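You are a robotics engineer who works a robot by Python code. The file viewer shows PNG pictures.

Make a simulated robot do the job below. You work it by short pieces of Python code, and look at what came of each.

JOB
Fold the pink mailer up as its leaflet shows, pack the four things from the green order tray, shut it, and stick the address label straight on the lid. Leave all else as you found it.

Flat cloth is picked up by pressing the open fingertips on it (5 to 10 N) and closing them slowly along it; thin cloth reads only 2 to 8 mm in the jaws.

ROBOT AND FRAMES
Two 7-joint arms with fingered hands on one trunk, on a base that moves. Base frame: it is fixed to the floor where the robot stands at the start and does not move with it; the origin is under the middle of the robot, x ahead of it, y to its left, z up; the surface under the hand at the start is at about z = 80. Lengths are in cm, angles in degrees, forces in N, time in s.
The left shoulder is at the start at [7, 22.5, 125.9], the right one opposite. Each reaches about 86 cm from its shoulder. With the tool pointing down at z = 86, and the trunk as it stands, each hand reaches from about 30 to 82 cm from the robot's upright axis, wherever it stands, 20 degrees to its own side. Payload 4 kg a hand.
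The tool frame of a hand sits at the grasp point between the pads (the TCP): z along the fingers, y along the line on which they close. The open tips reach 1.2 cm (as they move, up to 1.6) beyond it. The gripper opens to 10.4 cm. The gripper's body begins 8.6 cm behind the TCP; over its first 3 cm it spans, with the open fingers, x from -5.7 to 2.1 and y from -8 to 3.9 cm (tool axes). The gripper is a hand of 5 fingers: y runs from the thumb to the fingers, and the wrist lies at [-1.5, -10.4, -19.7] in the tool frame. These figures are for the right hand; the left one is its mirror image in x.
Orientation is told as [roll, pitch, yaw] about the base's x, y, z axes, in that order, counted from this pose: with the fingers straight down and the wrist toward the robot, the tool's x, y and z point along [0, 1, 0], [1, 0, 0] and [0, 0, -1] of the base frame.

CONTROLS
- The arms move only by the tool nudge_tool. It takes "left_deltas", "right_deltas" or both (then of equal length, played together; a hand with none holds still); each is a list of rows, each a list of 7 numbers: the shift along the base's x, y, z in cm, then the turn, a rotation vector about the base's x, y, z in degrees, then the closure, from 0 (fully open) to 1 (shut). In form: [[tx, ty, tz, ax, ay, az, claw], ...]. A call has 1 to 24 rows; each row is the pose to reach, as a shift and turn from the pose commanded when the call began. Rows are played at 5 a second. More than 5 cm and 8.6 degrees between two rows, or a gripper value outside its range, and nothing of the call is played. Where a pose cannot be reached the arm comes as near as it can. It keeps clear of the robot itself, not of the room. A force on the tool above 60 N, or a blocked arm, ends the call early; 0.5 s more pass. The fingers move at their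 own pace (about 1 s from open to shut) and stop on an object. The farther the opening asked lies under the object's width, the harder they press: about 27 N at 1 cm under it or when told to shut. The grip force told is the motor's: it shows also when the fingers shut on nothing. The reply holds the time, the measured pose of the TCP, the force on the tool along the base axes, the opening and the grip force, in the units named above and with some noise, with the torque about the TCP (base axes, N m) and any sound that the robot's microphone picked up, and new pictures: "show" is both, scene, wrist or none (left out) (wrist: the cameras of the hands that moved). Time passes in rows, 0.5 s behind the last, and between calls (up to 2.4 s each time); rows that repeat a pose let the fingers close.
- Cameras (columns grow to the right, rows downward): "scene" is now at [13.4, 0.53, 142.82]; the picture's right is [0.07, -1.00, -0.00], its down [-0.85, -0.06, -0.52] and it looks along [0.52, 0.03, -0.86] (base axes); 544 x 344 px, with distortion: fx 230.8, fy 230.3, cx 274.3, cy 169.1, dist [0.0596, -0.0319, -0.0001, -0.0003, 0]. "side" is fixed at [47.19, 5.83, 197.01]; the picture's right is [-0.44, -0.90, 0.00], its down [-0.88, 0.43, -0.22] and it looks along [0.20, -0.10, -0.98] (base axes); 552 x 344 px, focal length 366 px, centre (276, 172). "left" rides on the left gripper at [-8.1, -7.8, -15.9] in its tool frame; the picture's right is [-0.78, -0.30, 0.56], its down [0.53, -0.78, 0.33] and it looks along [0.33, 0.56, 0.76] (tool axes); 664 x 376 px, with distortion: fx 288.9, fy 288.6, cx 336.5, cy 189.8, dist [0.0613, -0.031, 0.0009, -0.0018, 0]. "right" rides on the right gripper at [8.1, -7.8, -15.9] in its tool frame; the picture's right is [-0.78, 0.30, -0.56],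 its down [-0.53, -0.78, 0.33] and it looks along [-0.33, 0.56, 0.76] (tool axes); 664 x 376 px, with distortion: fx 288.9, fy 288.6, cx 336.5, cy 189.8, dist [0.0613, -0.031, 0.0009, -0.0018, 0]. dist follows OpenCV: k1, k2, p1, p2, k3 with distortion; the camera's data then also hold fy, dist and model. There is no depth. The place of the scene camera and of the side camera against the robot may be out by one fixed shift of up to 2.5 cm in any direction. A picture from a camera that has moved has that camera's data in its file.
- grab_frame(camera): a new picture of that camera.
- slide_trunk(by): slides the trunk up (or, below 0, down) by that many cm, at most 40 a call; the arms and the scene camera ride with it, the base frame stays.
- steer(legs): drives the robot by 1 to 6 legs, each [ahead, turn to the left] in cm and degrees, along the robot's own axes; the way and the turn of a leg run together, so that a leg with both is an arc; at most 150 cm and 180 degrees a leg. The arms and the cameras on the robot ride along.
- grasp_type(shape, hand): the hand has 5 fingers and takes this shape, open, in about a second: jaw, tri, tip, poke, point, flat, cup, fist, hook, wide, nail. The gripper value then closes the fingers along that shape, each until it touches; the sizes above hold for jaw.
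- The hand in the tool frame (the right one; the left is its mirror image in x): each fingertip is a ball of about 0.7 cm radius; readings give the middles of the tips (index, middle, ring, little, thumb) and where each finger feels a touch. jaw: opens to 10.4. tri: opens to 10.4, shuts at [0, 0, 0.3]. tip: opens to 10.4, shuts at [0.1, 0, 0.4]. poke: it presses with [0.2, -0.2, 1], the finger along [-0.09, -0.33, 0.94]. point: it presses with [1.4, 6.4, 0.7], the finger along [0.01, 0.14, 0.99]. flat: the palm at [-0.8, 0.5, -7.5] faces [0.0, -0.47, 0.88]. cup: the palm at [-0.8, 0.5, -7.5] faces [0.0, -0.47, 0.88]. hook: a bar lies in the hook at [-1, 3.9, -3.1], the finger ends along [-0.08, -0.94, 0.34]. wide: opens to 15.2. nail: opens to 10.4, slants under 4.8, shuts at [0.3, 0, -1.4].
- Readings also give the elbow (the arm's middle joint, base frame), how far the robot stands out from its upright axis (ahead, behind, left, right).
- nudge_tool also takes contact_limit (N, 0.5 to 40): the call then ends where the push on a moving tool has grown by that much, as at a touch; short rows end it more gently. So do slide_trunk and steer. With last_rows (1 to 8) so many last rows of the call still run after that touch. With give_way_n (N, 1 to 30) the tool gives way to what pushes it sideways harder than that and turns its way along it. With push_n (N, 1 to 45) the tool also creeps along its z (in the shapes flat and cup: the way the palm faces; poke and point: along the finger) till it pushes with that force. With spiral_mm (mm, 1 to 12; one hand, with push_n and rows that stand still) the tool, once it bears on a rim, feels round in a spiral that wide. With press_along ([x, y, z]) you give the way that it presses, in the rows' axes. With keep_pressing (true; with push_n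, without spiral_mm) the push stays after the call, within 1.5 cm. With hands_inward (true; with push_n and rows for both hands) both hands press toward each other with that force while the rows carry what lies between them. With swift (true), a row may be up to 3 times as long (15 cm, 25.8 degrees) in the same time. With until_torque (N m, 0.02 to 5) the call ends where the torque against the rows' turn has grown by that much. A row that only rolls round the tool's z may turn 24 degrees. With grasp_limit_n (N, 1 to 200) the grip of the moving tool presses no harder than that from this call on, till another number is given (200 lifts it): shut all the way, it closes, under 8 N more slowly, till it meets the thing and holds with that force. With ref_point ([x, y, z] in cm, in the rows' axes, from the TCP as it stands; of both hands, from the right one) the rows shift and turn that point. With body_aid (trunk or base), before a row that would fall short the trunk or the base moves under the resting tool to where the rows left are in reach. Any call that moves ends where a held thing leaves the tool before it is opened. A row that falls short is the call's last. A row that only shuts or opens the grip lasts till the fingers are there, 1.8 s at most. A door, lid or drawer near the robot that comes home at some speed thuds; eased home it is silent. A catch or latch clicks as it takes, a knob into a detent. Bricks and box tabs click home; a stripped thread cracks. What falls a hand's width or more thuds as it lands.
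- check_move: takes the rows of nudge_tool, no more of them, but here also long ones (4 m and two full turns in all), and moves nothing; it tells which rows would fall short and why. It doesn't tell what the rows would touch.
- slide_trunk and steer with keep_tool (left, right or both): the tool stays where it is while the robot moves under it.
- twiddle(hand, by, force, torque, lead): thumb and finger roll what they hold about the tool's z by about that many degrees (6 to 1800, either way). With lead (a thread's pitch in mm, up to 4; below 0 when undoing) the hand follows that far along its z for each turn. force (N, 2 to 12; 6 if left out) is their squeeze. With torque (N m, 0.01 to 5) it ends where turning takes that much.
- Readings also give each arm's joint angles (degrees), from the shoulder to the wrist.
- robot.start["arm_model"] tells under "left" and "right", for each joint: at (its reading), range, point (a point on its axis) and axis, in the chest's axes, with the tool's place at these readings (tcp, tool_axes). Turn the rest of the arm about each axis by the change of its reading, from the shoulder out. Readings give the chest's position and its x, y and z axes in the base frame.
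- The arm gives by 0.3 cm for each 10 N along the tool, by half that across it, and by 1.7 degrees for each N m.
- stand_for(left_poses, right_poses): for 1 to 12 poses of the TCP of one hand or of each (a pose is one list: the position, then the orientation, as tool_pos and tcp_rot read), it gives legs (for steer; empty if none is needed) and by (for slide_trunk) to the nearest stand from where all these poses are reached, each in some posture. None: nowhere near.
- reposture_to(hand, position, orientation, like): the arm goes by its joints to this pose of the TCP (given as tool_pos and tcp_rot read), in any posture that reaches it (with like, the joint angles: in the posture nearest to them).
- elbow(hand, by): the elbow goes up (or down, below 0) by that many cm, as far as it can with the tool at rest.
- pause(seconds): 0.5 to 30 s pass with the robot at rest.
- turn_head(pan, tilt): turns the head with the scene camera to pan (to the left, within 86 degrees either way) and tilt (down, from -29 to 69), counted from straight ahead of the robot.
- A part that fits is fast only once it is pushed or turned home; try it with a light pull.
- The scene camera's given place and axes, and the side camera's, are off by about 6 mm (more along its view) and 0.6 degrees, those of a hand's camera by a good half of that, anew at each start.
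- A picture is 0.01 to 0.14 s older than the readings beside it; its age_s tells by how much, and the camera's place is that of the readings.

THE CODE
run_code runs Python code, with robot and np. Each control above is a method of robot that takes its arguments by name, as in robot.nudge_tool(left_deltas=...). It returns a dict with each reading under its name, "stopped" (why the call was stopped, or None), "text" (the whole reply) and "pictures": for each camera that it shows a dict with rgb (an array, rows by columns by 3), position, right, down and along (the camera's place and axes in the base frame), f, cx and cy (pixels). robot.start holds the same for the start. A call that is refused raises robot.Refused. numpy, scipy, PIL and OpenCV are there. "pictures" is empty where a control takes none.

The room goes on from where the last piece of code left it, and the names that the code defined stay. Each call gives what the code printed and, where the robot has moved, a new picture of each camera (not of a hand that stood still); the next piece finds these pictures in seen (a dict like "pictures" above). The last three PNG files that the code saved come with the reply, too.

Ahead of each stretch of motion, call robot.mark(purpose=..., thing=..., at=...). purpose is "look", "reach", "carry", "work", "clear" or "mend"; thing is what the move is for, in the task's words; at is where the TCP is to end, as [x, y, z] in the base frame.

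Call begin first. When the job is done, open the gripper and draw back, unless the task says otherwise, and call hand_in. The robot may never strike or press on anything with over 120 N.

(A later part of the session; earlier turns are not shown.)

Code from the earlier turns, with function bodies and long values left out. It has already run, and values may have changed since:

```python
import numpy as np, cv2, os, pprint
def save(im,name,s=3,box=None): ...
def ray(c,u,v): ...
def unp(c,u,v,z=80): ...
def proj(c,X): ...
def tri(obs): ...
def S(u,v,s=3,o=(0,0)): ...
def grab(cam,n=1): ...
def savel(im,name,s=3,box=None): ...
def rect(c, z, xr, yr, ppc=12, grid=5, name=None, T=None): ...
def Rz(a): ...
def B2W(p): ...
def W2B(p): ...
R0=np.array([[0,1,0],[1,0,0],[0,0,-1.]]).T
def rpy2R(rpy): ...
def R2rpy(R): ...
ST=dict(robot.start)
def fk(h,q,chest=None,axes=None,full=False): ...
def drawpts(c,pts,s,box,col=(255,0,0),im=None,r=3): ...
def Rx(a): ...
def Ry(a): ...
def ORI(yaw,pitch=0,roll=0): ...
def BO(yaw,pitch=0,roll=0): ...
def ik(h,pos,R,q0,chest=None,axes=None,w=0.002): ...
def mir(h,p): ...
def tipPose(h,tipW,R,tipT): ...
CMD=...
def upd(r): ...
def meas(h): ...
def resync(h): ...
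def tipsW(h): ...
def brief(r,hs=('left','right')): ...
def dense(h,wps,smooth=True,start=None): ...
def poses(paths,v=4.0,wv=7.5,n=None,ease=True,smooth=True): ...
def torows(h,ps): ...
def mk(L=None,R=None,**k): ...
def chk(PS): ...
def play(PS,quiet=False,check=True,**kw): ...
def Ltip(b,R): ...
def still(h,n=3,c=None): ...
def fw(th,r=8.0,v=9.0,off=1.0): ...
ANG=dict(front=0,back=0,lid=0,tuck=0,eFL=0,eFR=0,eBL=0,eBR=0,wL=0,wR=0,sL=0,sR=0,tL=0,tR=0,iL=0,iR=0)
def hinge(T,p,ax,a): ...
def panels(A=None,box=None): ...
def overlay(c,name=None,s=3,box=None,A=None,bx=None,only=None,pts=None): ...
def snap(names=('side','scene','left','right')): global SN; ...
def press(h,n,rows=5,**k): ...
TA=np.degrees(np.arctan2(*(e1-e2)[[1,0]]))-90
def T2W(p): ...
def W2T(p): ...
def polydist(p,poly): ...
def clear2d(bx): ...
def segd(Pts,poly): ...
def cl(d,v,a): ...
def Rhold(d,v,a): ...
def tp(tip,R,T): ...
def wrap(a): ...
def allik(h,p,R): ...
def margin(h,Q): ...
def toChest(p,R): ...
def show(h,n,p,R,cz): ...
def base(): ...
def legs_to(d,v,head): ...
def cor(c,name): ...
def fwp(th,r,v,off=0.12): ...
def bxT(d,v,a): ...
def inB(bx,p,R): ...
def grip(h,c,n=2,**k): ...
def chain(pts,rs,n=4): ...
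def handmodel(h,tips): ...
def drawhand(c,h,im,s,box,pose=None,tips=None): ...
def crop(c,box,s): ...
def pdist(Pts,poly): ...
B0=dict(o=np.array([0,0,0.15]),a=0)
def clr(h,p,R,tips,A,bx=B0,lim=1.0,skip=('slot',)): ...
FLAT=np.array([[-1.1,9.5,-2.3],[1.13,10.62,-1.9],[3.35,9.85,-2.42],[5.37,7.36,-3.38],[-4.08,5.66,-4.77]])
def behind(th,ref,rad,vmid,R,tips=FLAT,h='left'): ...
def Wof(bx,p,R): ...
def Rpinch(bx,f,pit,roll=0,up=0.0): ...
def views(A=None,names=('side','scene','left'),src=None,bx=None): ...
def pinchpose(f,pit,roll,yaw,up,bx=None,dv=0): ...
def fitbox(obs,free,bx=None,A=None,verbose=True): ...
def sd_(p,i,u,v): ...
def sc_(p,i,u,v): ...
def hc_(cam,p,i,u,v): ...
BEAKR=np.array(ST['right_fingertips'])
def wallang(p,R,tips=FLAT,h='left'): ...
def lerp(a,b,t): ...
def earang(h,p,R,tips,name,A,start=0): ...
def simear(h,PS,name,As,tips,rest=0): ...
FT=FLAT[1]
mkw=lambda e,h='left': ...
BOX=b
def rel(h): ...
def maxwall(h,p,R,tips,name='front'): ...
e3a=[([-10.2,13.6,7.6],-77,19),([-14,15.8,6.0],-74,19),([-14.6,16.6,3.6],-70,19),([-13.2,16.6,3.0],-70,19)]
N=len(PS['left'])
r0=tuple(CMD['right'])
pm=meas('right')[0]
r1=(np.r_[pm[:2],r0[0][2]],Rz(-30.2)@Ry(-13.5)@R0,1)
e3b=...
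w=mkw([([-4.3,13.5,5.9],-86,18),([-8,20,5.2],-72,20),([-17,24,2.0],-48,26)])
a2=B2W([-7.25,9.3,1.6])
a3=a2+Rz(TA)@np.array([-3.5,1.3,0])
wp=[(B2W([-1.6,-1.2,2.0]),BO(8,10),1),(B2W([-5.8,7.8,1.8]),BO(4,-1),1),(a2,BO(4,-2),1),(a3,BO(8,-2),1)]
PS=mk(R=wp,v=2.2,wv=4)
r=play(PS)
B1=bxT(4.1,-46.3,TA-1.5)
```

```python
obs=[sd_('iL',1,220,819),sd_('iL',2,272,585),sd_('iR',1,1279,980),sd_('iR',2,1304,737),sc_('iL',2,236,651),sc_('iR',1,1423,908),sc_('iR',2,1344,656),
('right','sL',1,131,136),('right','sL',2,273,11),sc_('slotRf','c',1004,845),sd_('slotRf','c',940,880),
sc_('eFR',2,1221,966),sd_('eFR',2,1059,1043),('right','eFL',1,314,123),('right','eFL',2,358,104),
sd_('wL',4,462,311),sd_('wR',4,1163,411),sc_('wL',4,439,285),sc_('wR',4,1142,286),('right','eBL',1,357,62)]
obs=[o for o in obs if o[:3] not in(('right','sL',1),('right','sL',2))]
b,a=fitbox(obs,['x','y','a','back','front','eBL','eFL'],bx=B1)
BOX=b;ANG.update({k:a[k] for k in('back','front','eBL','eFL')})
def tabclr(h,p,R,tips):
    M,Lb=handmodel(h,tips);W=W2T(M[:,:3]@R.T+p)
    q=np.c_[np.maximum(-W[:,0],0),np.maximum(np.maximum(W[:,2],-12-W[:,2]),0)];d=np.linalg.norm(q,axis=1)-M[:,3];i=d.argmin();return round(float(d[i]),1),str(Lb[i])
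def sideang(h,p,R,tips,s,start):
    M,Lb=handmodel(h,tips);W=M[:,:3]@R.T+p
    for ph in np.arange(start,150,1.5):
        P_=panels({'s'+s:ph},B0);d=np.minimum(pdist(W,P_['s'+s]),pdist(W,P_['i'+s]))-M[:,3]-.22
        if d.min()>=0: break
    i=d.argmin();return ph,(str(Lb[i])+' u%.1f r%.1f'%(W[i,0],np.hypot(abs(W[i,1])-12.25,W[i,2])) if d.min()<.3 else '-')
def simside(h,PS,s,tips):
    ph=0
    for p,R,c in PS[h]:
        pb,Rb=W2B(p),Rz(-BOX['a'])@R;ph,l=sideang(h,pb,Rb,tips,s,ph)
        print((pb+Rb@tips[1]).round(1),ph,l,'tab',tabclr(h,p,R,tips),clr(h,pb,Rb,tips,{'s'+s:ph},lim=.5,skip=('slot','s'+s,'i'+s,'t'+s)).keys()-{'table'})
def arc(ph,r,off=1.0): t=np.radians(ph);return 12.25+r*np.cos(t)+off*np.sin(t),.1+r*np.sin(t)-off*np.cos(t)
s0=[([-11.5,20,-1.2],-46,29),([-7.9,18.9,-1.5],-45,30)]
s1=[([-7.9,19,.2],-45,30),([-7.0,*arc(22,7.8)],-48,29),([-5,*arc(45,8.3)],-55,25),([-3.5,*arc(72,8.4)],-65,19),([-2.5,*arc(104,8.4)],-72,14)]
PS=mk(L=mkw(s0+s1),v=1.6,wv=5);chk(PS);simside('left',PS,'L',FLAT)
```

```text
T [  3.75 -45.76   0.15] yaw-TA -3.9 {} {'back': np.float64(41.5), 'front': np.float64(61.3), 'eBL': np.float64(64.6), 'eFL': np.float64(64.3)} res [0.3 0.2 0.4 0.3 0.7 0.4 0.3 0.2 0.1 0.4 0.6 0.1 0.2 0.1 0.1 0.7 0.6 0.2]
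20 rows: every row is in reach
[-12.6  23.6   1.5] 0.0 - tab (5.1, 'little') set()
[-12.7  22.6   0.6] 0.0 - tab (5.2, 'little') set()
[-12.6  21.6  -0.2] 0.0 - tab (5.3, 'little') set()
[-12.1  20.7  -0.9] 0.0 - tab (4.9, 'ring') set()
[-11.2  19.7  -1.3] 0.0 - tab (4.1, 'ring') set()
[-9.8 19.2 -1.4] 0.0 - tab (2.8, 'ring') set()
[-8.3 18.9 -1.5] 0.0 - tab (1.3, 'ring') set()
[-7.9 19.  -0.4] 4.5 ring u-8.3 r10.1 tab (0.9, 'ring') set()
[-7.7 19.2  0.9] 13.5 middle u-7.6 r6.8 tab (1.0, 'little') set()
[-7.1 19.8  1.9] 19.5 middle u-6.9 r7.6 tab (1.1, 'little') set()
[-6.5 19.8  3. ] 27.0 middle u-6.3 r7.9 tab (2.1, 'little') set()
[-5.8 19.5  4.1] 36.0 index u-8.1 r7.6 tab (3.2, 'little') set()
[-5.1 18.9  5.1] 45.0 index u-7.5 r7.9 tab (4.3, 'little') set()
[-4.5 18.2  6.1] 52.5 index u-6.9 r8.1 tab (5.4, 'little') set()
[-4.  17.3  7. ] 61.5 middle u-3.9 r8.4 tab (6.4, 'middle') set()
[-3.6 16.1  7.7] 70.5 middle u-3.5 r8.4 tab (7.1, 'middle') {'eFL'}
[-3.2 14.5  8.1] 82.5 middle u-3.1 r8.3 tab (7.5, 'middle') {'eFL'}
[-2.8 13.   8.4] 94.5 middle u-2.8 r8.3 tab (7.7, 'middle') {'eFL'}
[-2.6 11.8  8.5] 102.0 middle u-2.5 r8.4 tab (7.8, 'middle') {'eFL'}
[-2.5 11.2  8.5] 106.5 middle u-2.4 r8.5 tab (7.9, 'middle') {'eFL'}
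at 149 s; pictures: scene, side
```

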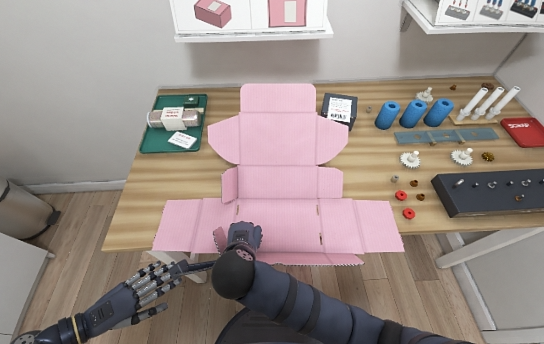

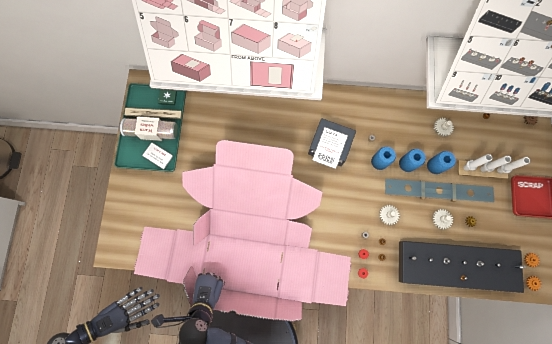

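```python
wpR=[(B2W([-4,6.5,2.3]),BO(2,0),1),(B2W([1.2,-1.6,2.4]),BO(3,3),1),(B2W([1.5,-2,1.3]),BO(3,3),1),(B2W([1.5,-2,0.3]),BO(3,3),1)]
s0=[([-11.5,20,-1.3],-46,29),([-7.7,18.9,-1.5],-45,30)]
w=mkw(s0);robot.mark(purpose='reach',thing='pink mailer: left side wall',at=[float(x) for x in w[-1][0]])
r=play(mk(L=w,R=wpR,v=2.2,wv=5))
if not r['stopped']:
    s1[0]=([-7.6,19,.2],-45,30)
    w=mkw(s1);robot.mark(purpose='work',thing='pink mailer: raise the left side wall',at=[float(x) for x in w[-1][0]])
    r=play(mk(L=w,v=1.5,wv=5),contact_limit=10);brief(r,['right'])
snap();views(A=dict(sL=105,eFL=100,eBL=100),names=('side','left','right'))
```

```text
9 rows: every row is in reach
 > left_touch: [-, -, [3.3, 8.68, -4.37], -, -]
 > left joints allow a turn about the tool's z of: [270.0, -50.0]
 > right joints allow a turn about the tool's z of: [50.0, -260.0]
left pos [50.66, 43.59, 71.85] B [-14.   23.7  -8.3] rot [-0.2, -30.2, -79.3] F [-0.3, 0.5, -0.3] w 9.59 g 0.0 q [-43, 15, 14, 102, 104, -51, -107]
right pos [49.2, 13.74, 81.23] B [ 1.6 -1.8  1.1] rot [0.5, -3.2, -31.6] F [0.2, 0.1, 19.7] w 0.0 g 27.1 q [10, 17, -54, 117, -14, -84, 54]
14 rows: every row is in reach
 > left_touch: [-, [0.71, 11.29, -1.79], -, -, -]
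 > left joints allow a turn about the tool's z of: [230.0, -90.0]
left pos [54.8, 36.57, 84.3] B [-6.7 20.2  4.1] rot [-0.1, -14.5, -106.3] F [1.2, 3.6, 0.1] w 0.0 g 0.1 q [-21, 43, -2, 123, 81, -62, -59]
 > left_touch: [-, [0.71, 11.29, -1.79], -, -, -]
 > left joints allow a turn about the tool's z of: [230.0, -90.0]
right pos [49.2, 13.74, 81.23] B [ 1.6 -1.8  1.1] rot [0.4, -3.1, -31.9] F [-1.3, -2.6, 19.0] w 0.0 g 27.3 q [10, 17, -54, 117, -14, -84, 54]
at 160 s; pictures: scene, right, left, side, a.png, b.png, c.png
```

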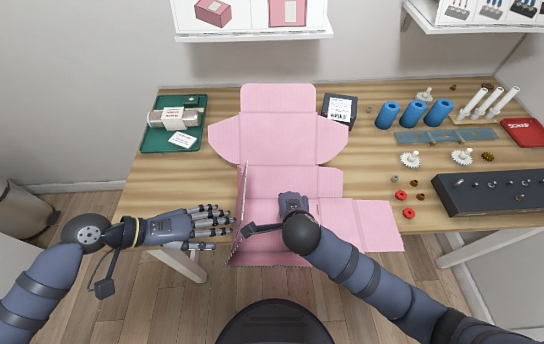

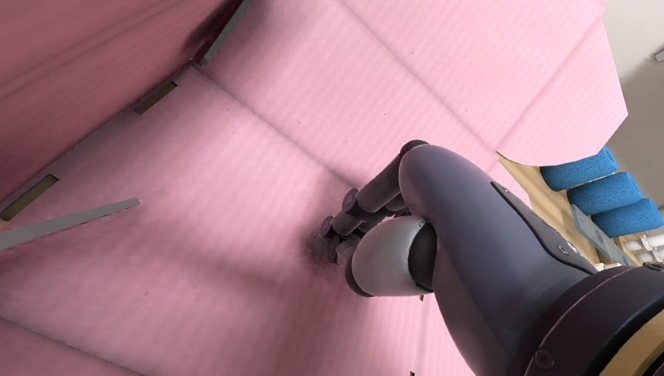

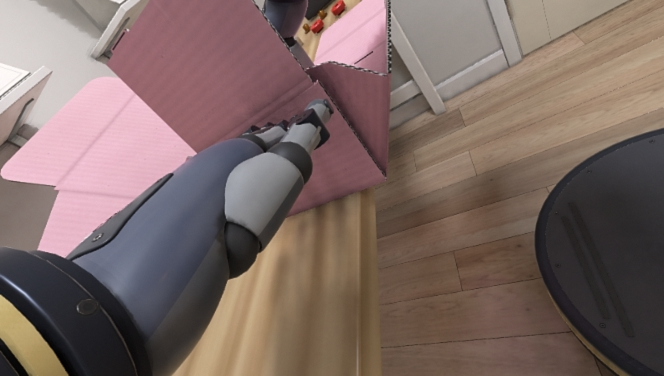

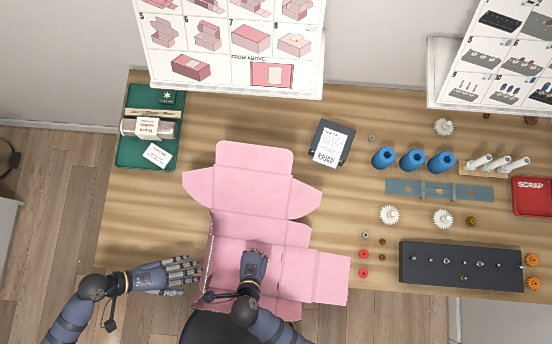

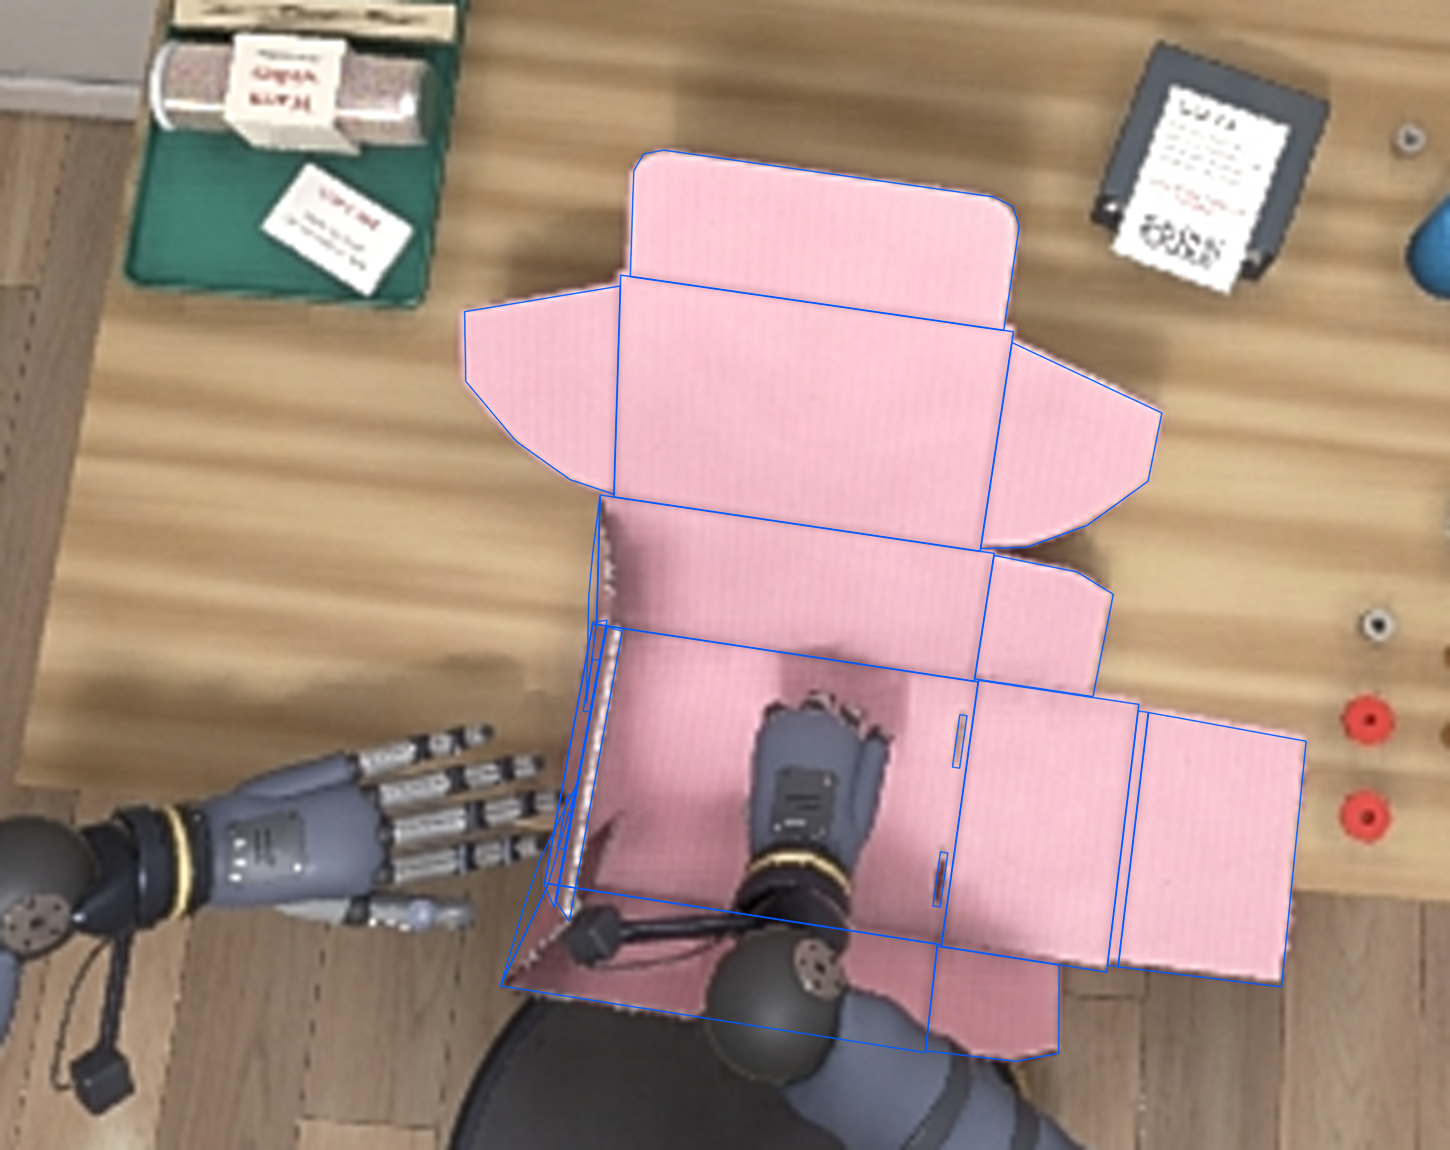

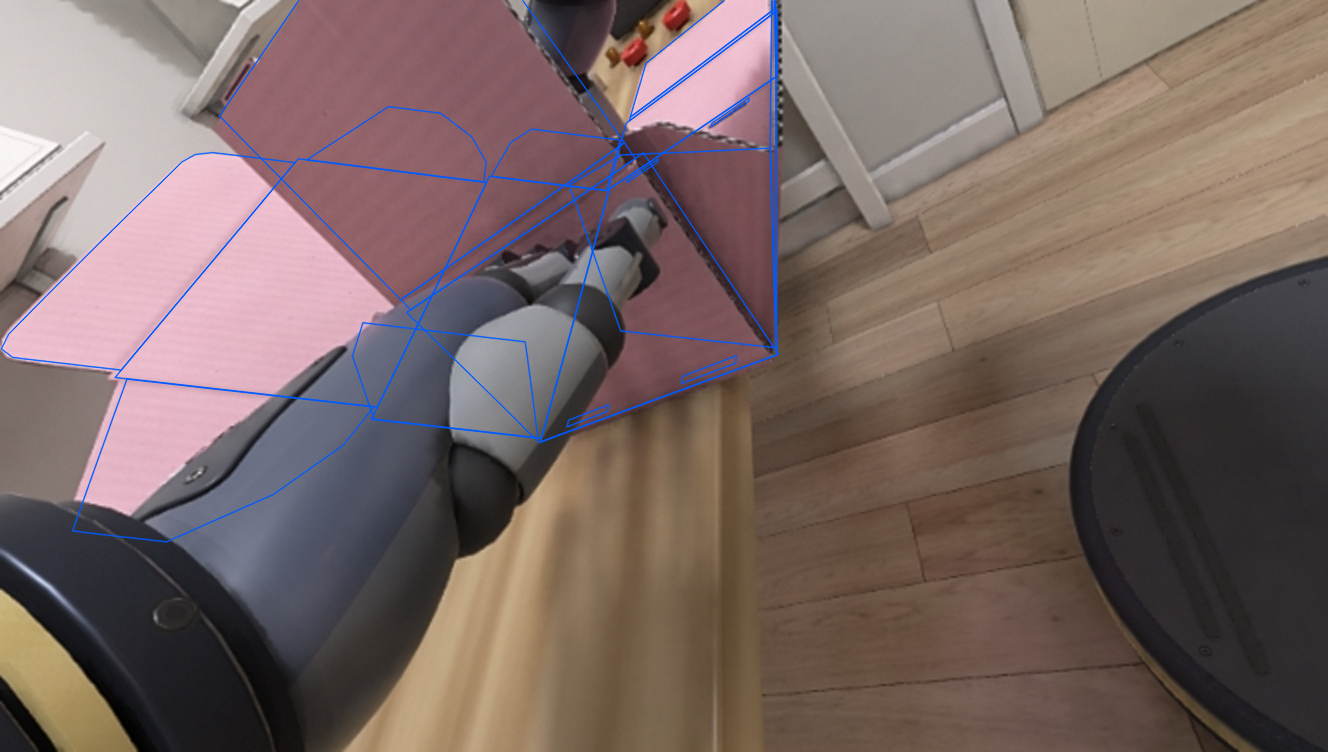

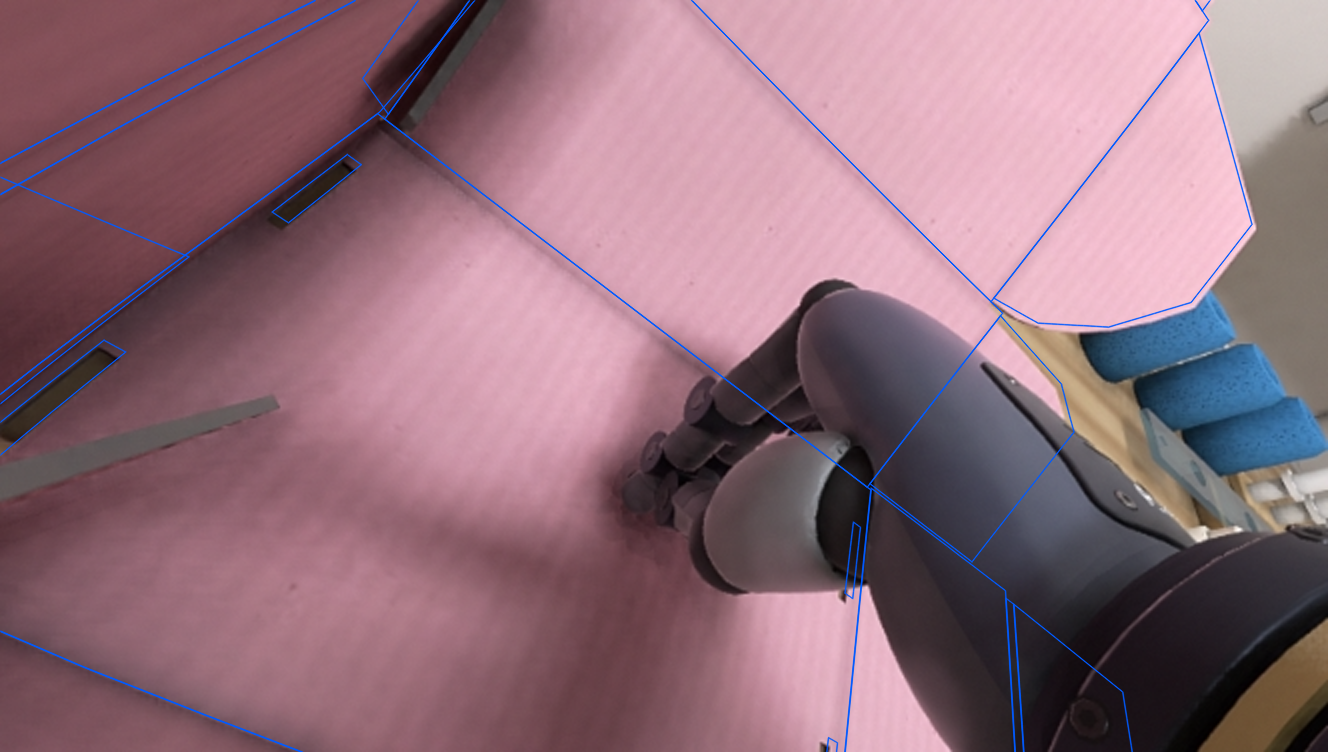

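```python
w=mkw([([-3.3,*arc(78,8.4)],-66,18),([-5,*arc(48,8.4)],-60,21),([-8.5,22,5.5],-62,18),([-13,24,9],-70,8)])
robot.mark(purpose='clear',thing='pink mailer: ease the left side wall off',at=[float(x) for x in w[-1][0]])
PS=mk(L=w,v=2.4,wv=6)
for p,R,c in PS['left']:
    pb,Rb=W2B(p),Rz(-BOX['a'])@R;print((pb+Rb@FT).round(1),tabclr('left',p,R,FLAT),clr('left',pb,Rb,FLAT,dict(sL=48,eFL=70),lim=.8))
r=play(PS)
if not r['stopped']:
    r=upd(robot.grasp_type(shape='fist',hand='left'));brief(r,['left']);print(ST['left_fingertips'])
snap();views(A=dict(sL=55,eFL=70,eBL=70),names=('side','left','scene'))
```

```text
[-2.7 12.6  8.5] (7.9, 'middle') {'eFL': (-0.9, 'index'), 'iL': (-1.6, 'palm')}
[-3.3 14.9  8.1] (7.5, 'middle') {'eFL': (-0.1, 'index'), 'sL': (0.1, 'little'), 'tL': (-0.6, 'little'), 'iL': (-0.9, 'little')}
[-3.9 16.5  7. ] (6.4, 'middle') {'sL': (-1.0, 'middle'), 'tL': (-0.8, 'middle'), 'iL': (-0.7, 'index')}
[-4.7 18.   5.7] (5.1, 'middle') {'sL': (-0.3, 'middle'), 'tL': (0.3, 'index'), 'iL': (0.6, 'index')}
[-6.  19.7  5.6] (5.0, 'middle') {}
[-7.5 21.1  5.5] (5.1, 'little') {}
[-9.1 22.3  5.5] (5.4, 'little') {}
[-10.6  23.1   6.2] (6.5, 'little') {}
[-11.9  23.6   7.4] (8.2, 'little') {}
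[-12.7  23.9   8.5] (9.5, 'little') {}
[-13.  24.   9.] (10.2, 'little') {}
11 rows: every row is in reach
 > left joints allow a turn about the tool's z of: [170.0, -70.0]
left pos [53.06, 53.32, 86.06] B [-17.5  33.1   5.9] rot [-0.2, -8.2, -104.5] F [1.0, -0.8, -0.2] w 0.0 g 0.2 q [-54, 39, 35, 126, 95, -72, -78]
left pos [53.09, 53.32, 86.06] B [-17.5  33.1   5.9] rot [-0.2, -8.3, -104.5] F [1.0, -0.2, 1.1] w 0.0 g 0.1 q [-54, 39, 35, 126, 95, -72, -78]
[[-0.51, -0.65, -5.4], [0.98, -0.73, -5.57], [2.49, -1.01, -5.91], [3.73, -1.08, -6.07], [-2.05, 2.2, -1.96]]
at 164 s; pictures: scene, left, side, a.png, b.png, c.png
```

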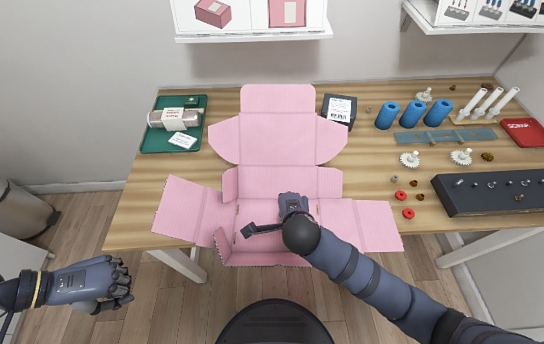

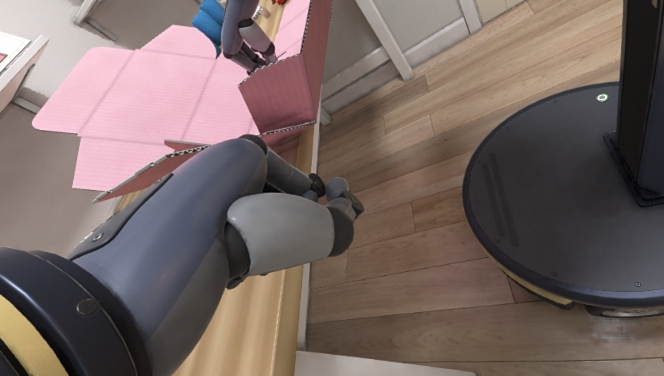

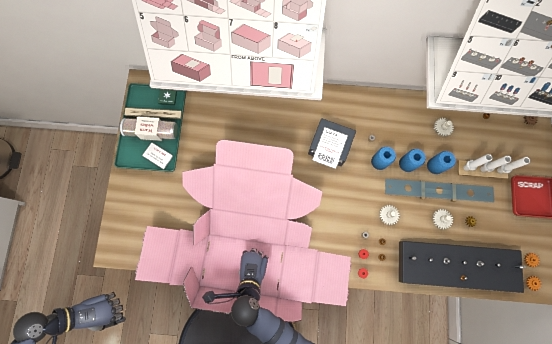

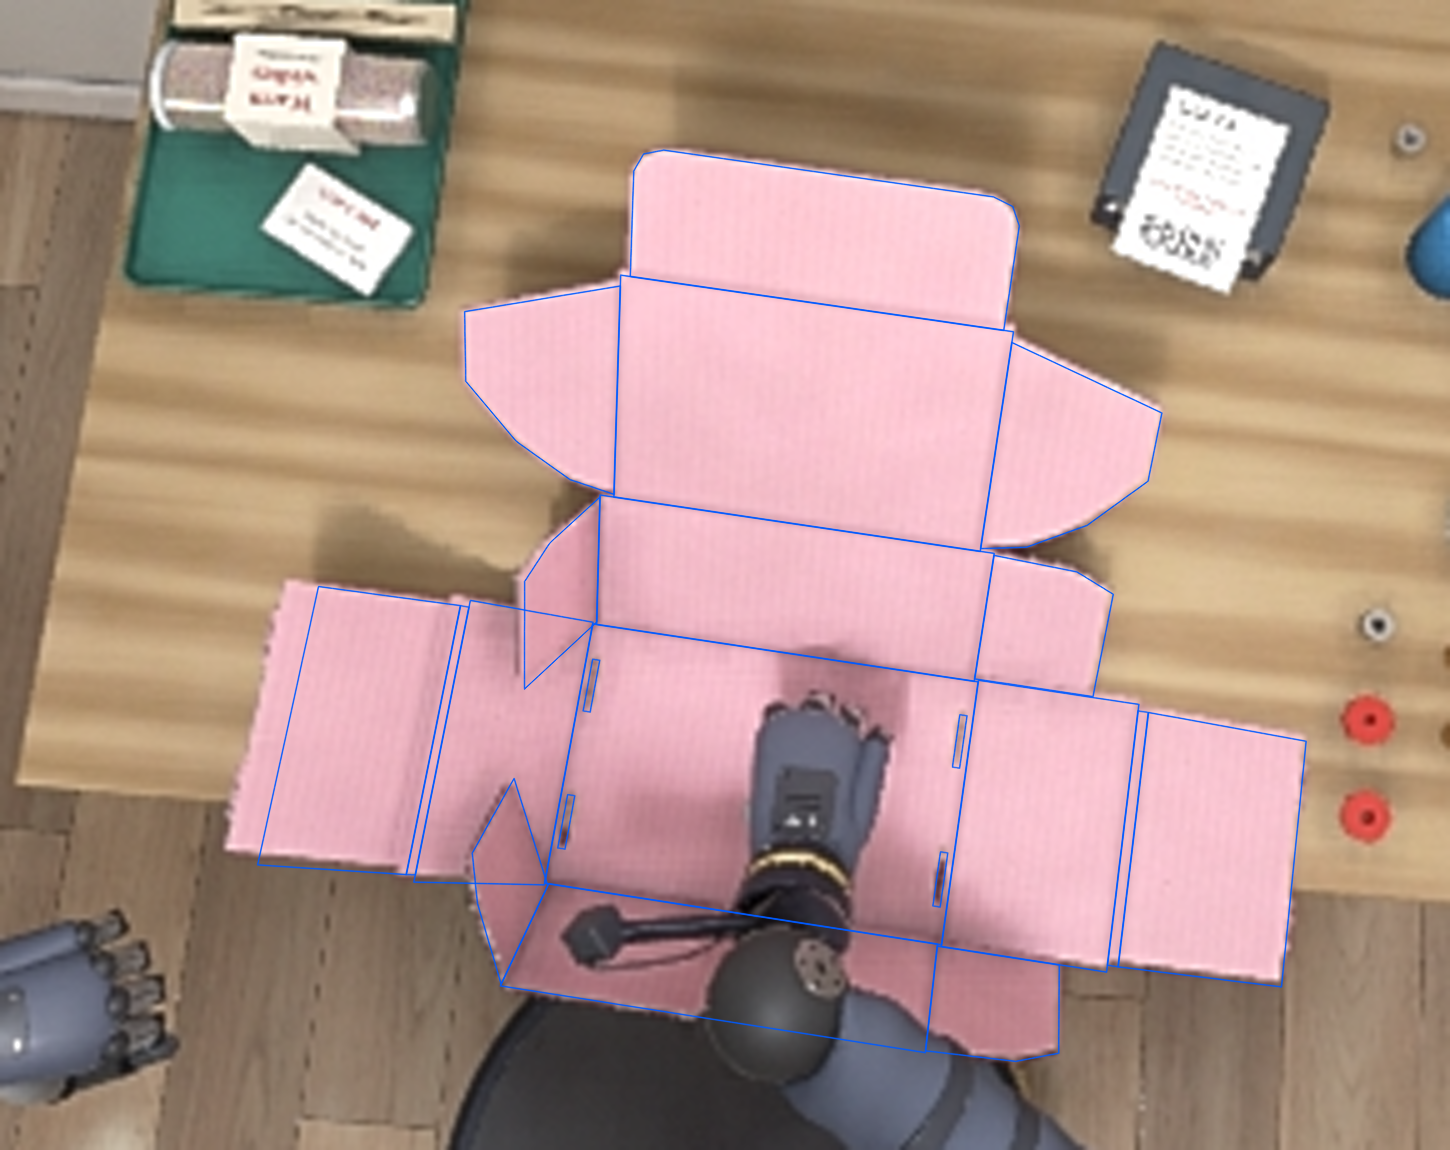

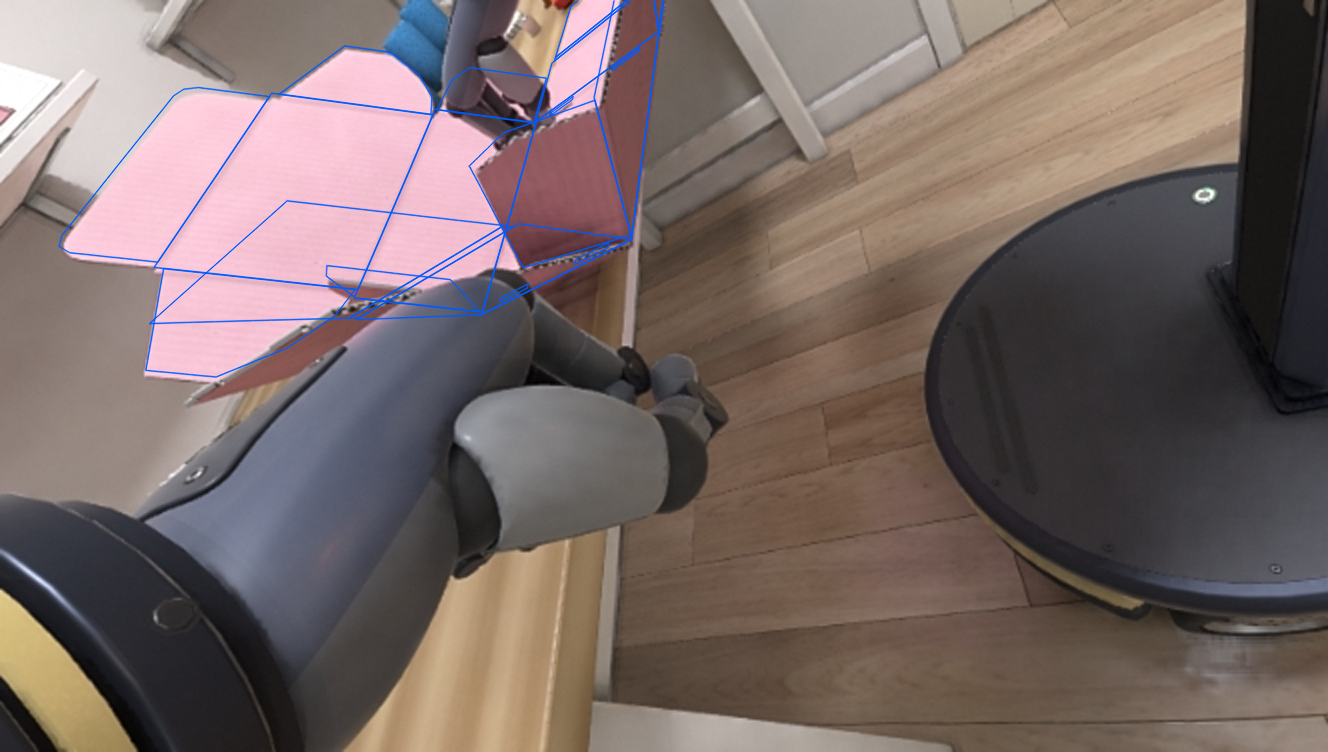

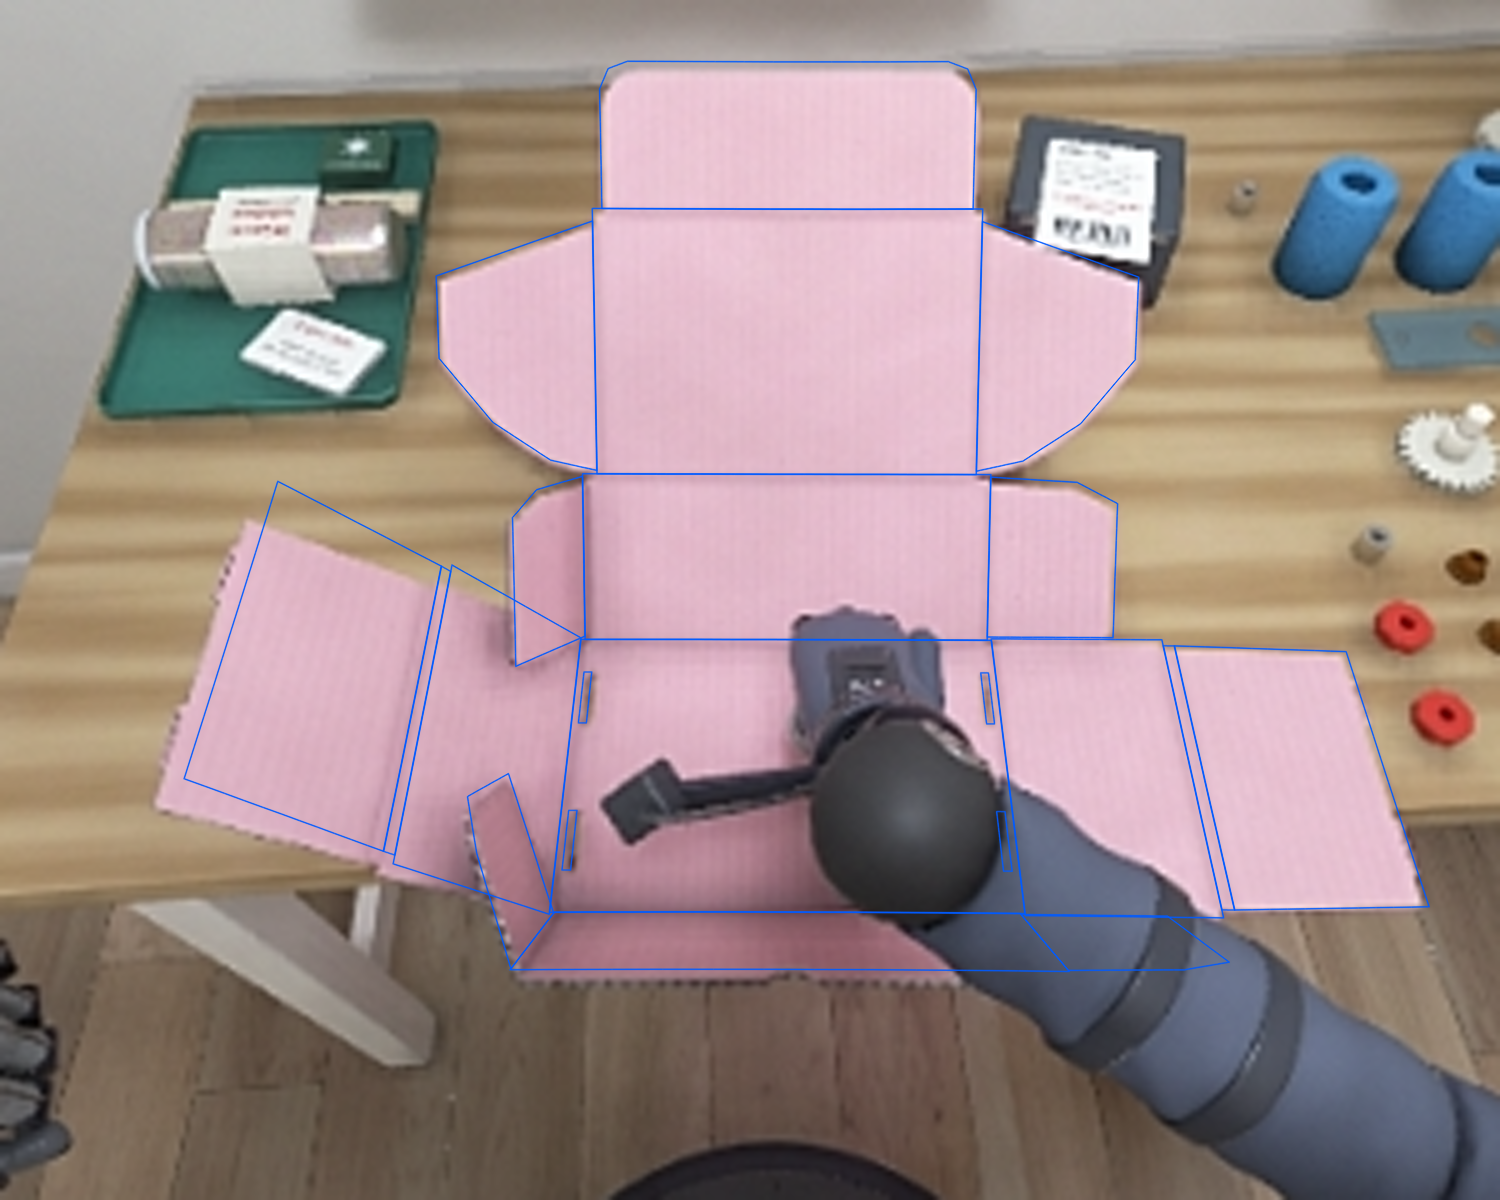

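```python
ANG.update(sL=45,eFL=68,eBL=68,front=60)
r=upd(robot.grasp_type(shape='jaw',hand='left'));CMD['left'][2]=0
BEAKL=BEAKR*[-1,1,1];FLATR=FLAT*[-1,1,1];FTr=FLATR[1]
mkr=lambda e:[(*inB(BOX,*tp([t[0],-t[1],t[2]],ORI(-y,p),FTr)),0) for t,y,p in e]
wpL=[(B2W([-16,29,16]),BO(-58,6),.6),(B2W([-9,17,19.5]),BO(-30,6),1),(B2W([-1.5,6,15]),BO(-6,7),1)]
pf=mkr([([11.5,22.5,11],84,18)]) if False else [(*inB(BOX,*tp([11.5,-22.5,11],ORI(84,18),FTr)),.3)]
wpR=[(B2W([1.5,-2.5,7]),BO(3,3),1),(B2W([2,-7,15]),BO(12,4),1),(B2W([6,-21,14.5]),BO(52,11),.8),pf[0]]
print(W2B(pf[0][0]))
PS=mk(L=wpL,R=wpR,v=3.8,wv=7.5)
for (p,R,c),(p2,R2,c2) in zip(PS['left'],PS['right']):
    print(W2B(p).round(1),clr('left',W2B(p),Rz(-BOX['a'])@R,BEAKL,{},lim=2),'|',W2B(p2).round(1),clr('right',W2B(p2),Rz(-BOX['a'])@R2,BEAKR,{},lim=2))
robot.mark(purpose='reach',thing='pink mailer: back-right ear (left hand to the floor)',at=[float(x) for x in pf[0][0]])
r=play(PS)
if r is not None and not r['stopped']:
    r=upd(robot.grasp_type(shape='flat',hand='right'));CMD['right'][2]=0;print(ST['right_fingertips'],ST['left_fingertips'])
snap();views(names=('side','right','scene'))
```

```text
[  9.38 -31.84   5.91]
[-17.5  32.9   7.3] {} | [ 1.5 -2.1  2.5] {'floor': (0.9, 'middle'), 'table': (1.3, 'middle')}
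[-17.3  32.2  10. ] {} | [ 1.5 -2.4  6.1] {}
[-17.   31.3  12.6] {} | [ 1.5 -3.2  9.6] {}
[-16.5  30.   15. ] {} | [ 1.7 -4.8 12.9] {}
[-15.7  28.3  16.5] {} | [ 2.1 -7.3 15. ] {}
[-14.6  26.3  17.5] {} | [ 2.6 -9.6 15. ] {}
[-13.3  24.   18.3] {} | [  3.2 -12.1  14.9] {}
[-12.   21.7  19. ] {} | [  4.  -14.6  14.8] {}
[-10.5  19.3  19.4] {} | [  4.8 -17.2  14.7] {}
[-9.  17.  19.5] {} | [  5.6 -19.7  14.6] {}
[-7.4 14.7 19.2] {} | [  6.3 -22.1  14.3] {}
[-5.9 12.5 18.6] {} | [  7.1 -24.5  13.2] {}
[-4.4 10.3 17.6] {} | [  7.8 -26.9  11.2] {}
[-3.   8.2 16.5] {} | [  8.6 -29.3   8.8] {}
[-2.   6.7 15.5] {} | [  9.1 -31.    6.9] {}
[-1.5  6.  15. ] {} | [  9.4 -31.8   5.9] {}
16 rows: left hand would fall short: row 5, 6, 7, 8, 9, 10, 11, 12, 13, 14, 15, 16 (row 5: joint 4 at its end (1 is at the shoulder); short by 2.5 cm and 5.0 degrees; another posture of the arm reaches the last pose; with body_aid the robot looks for a place from which the rows are in reach)
NOT PLAYED
at 165 s; pictures: scene, left, side, a.png, b.png, c.png
```

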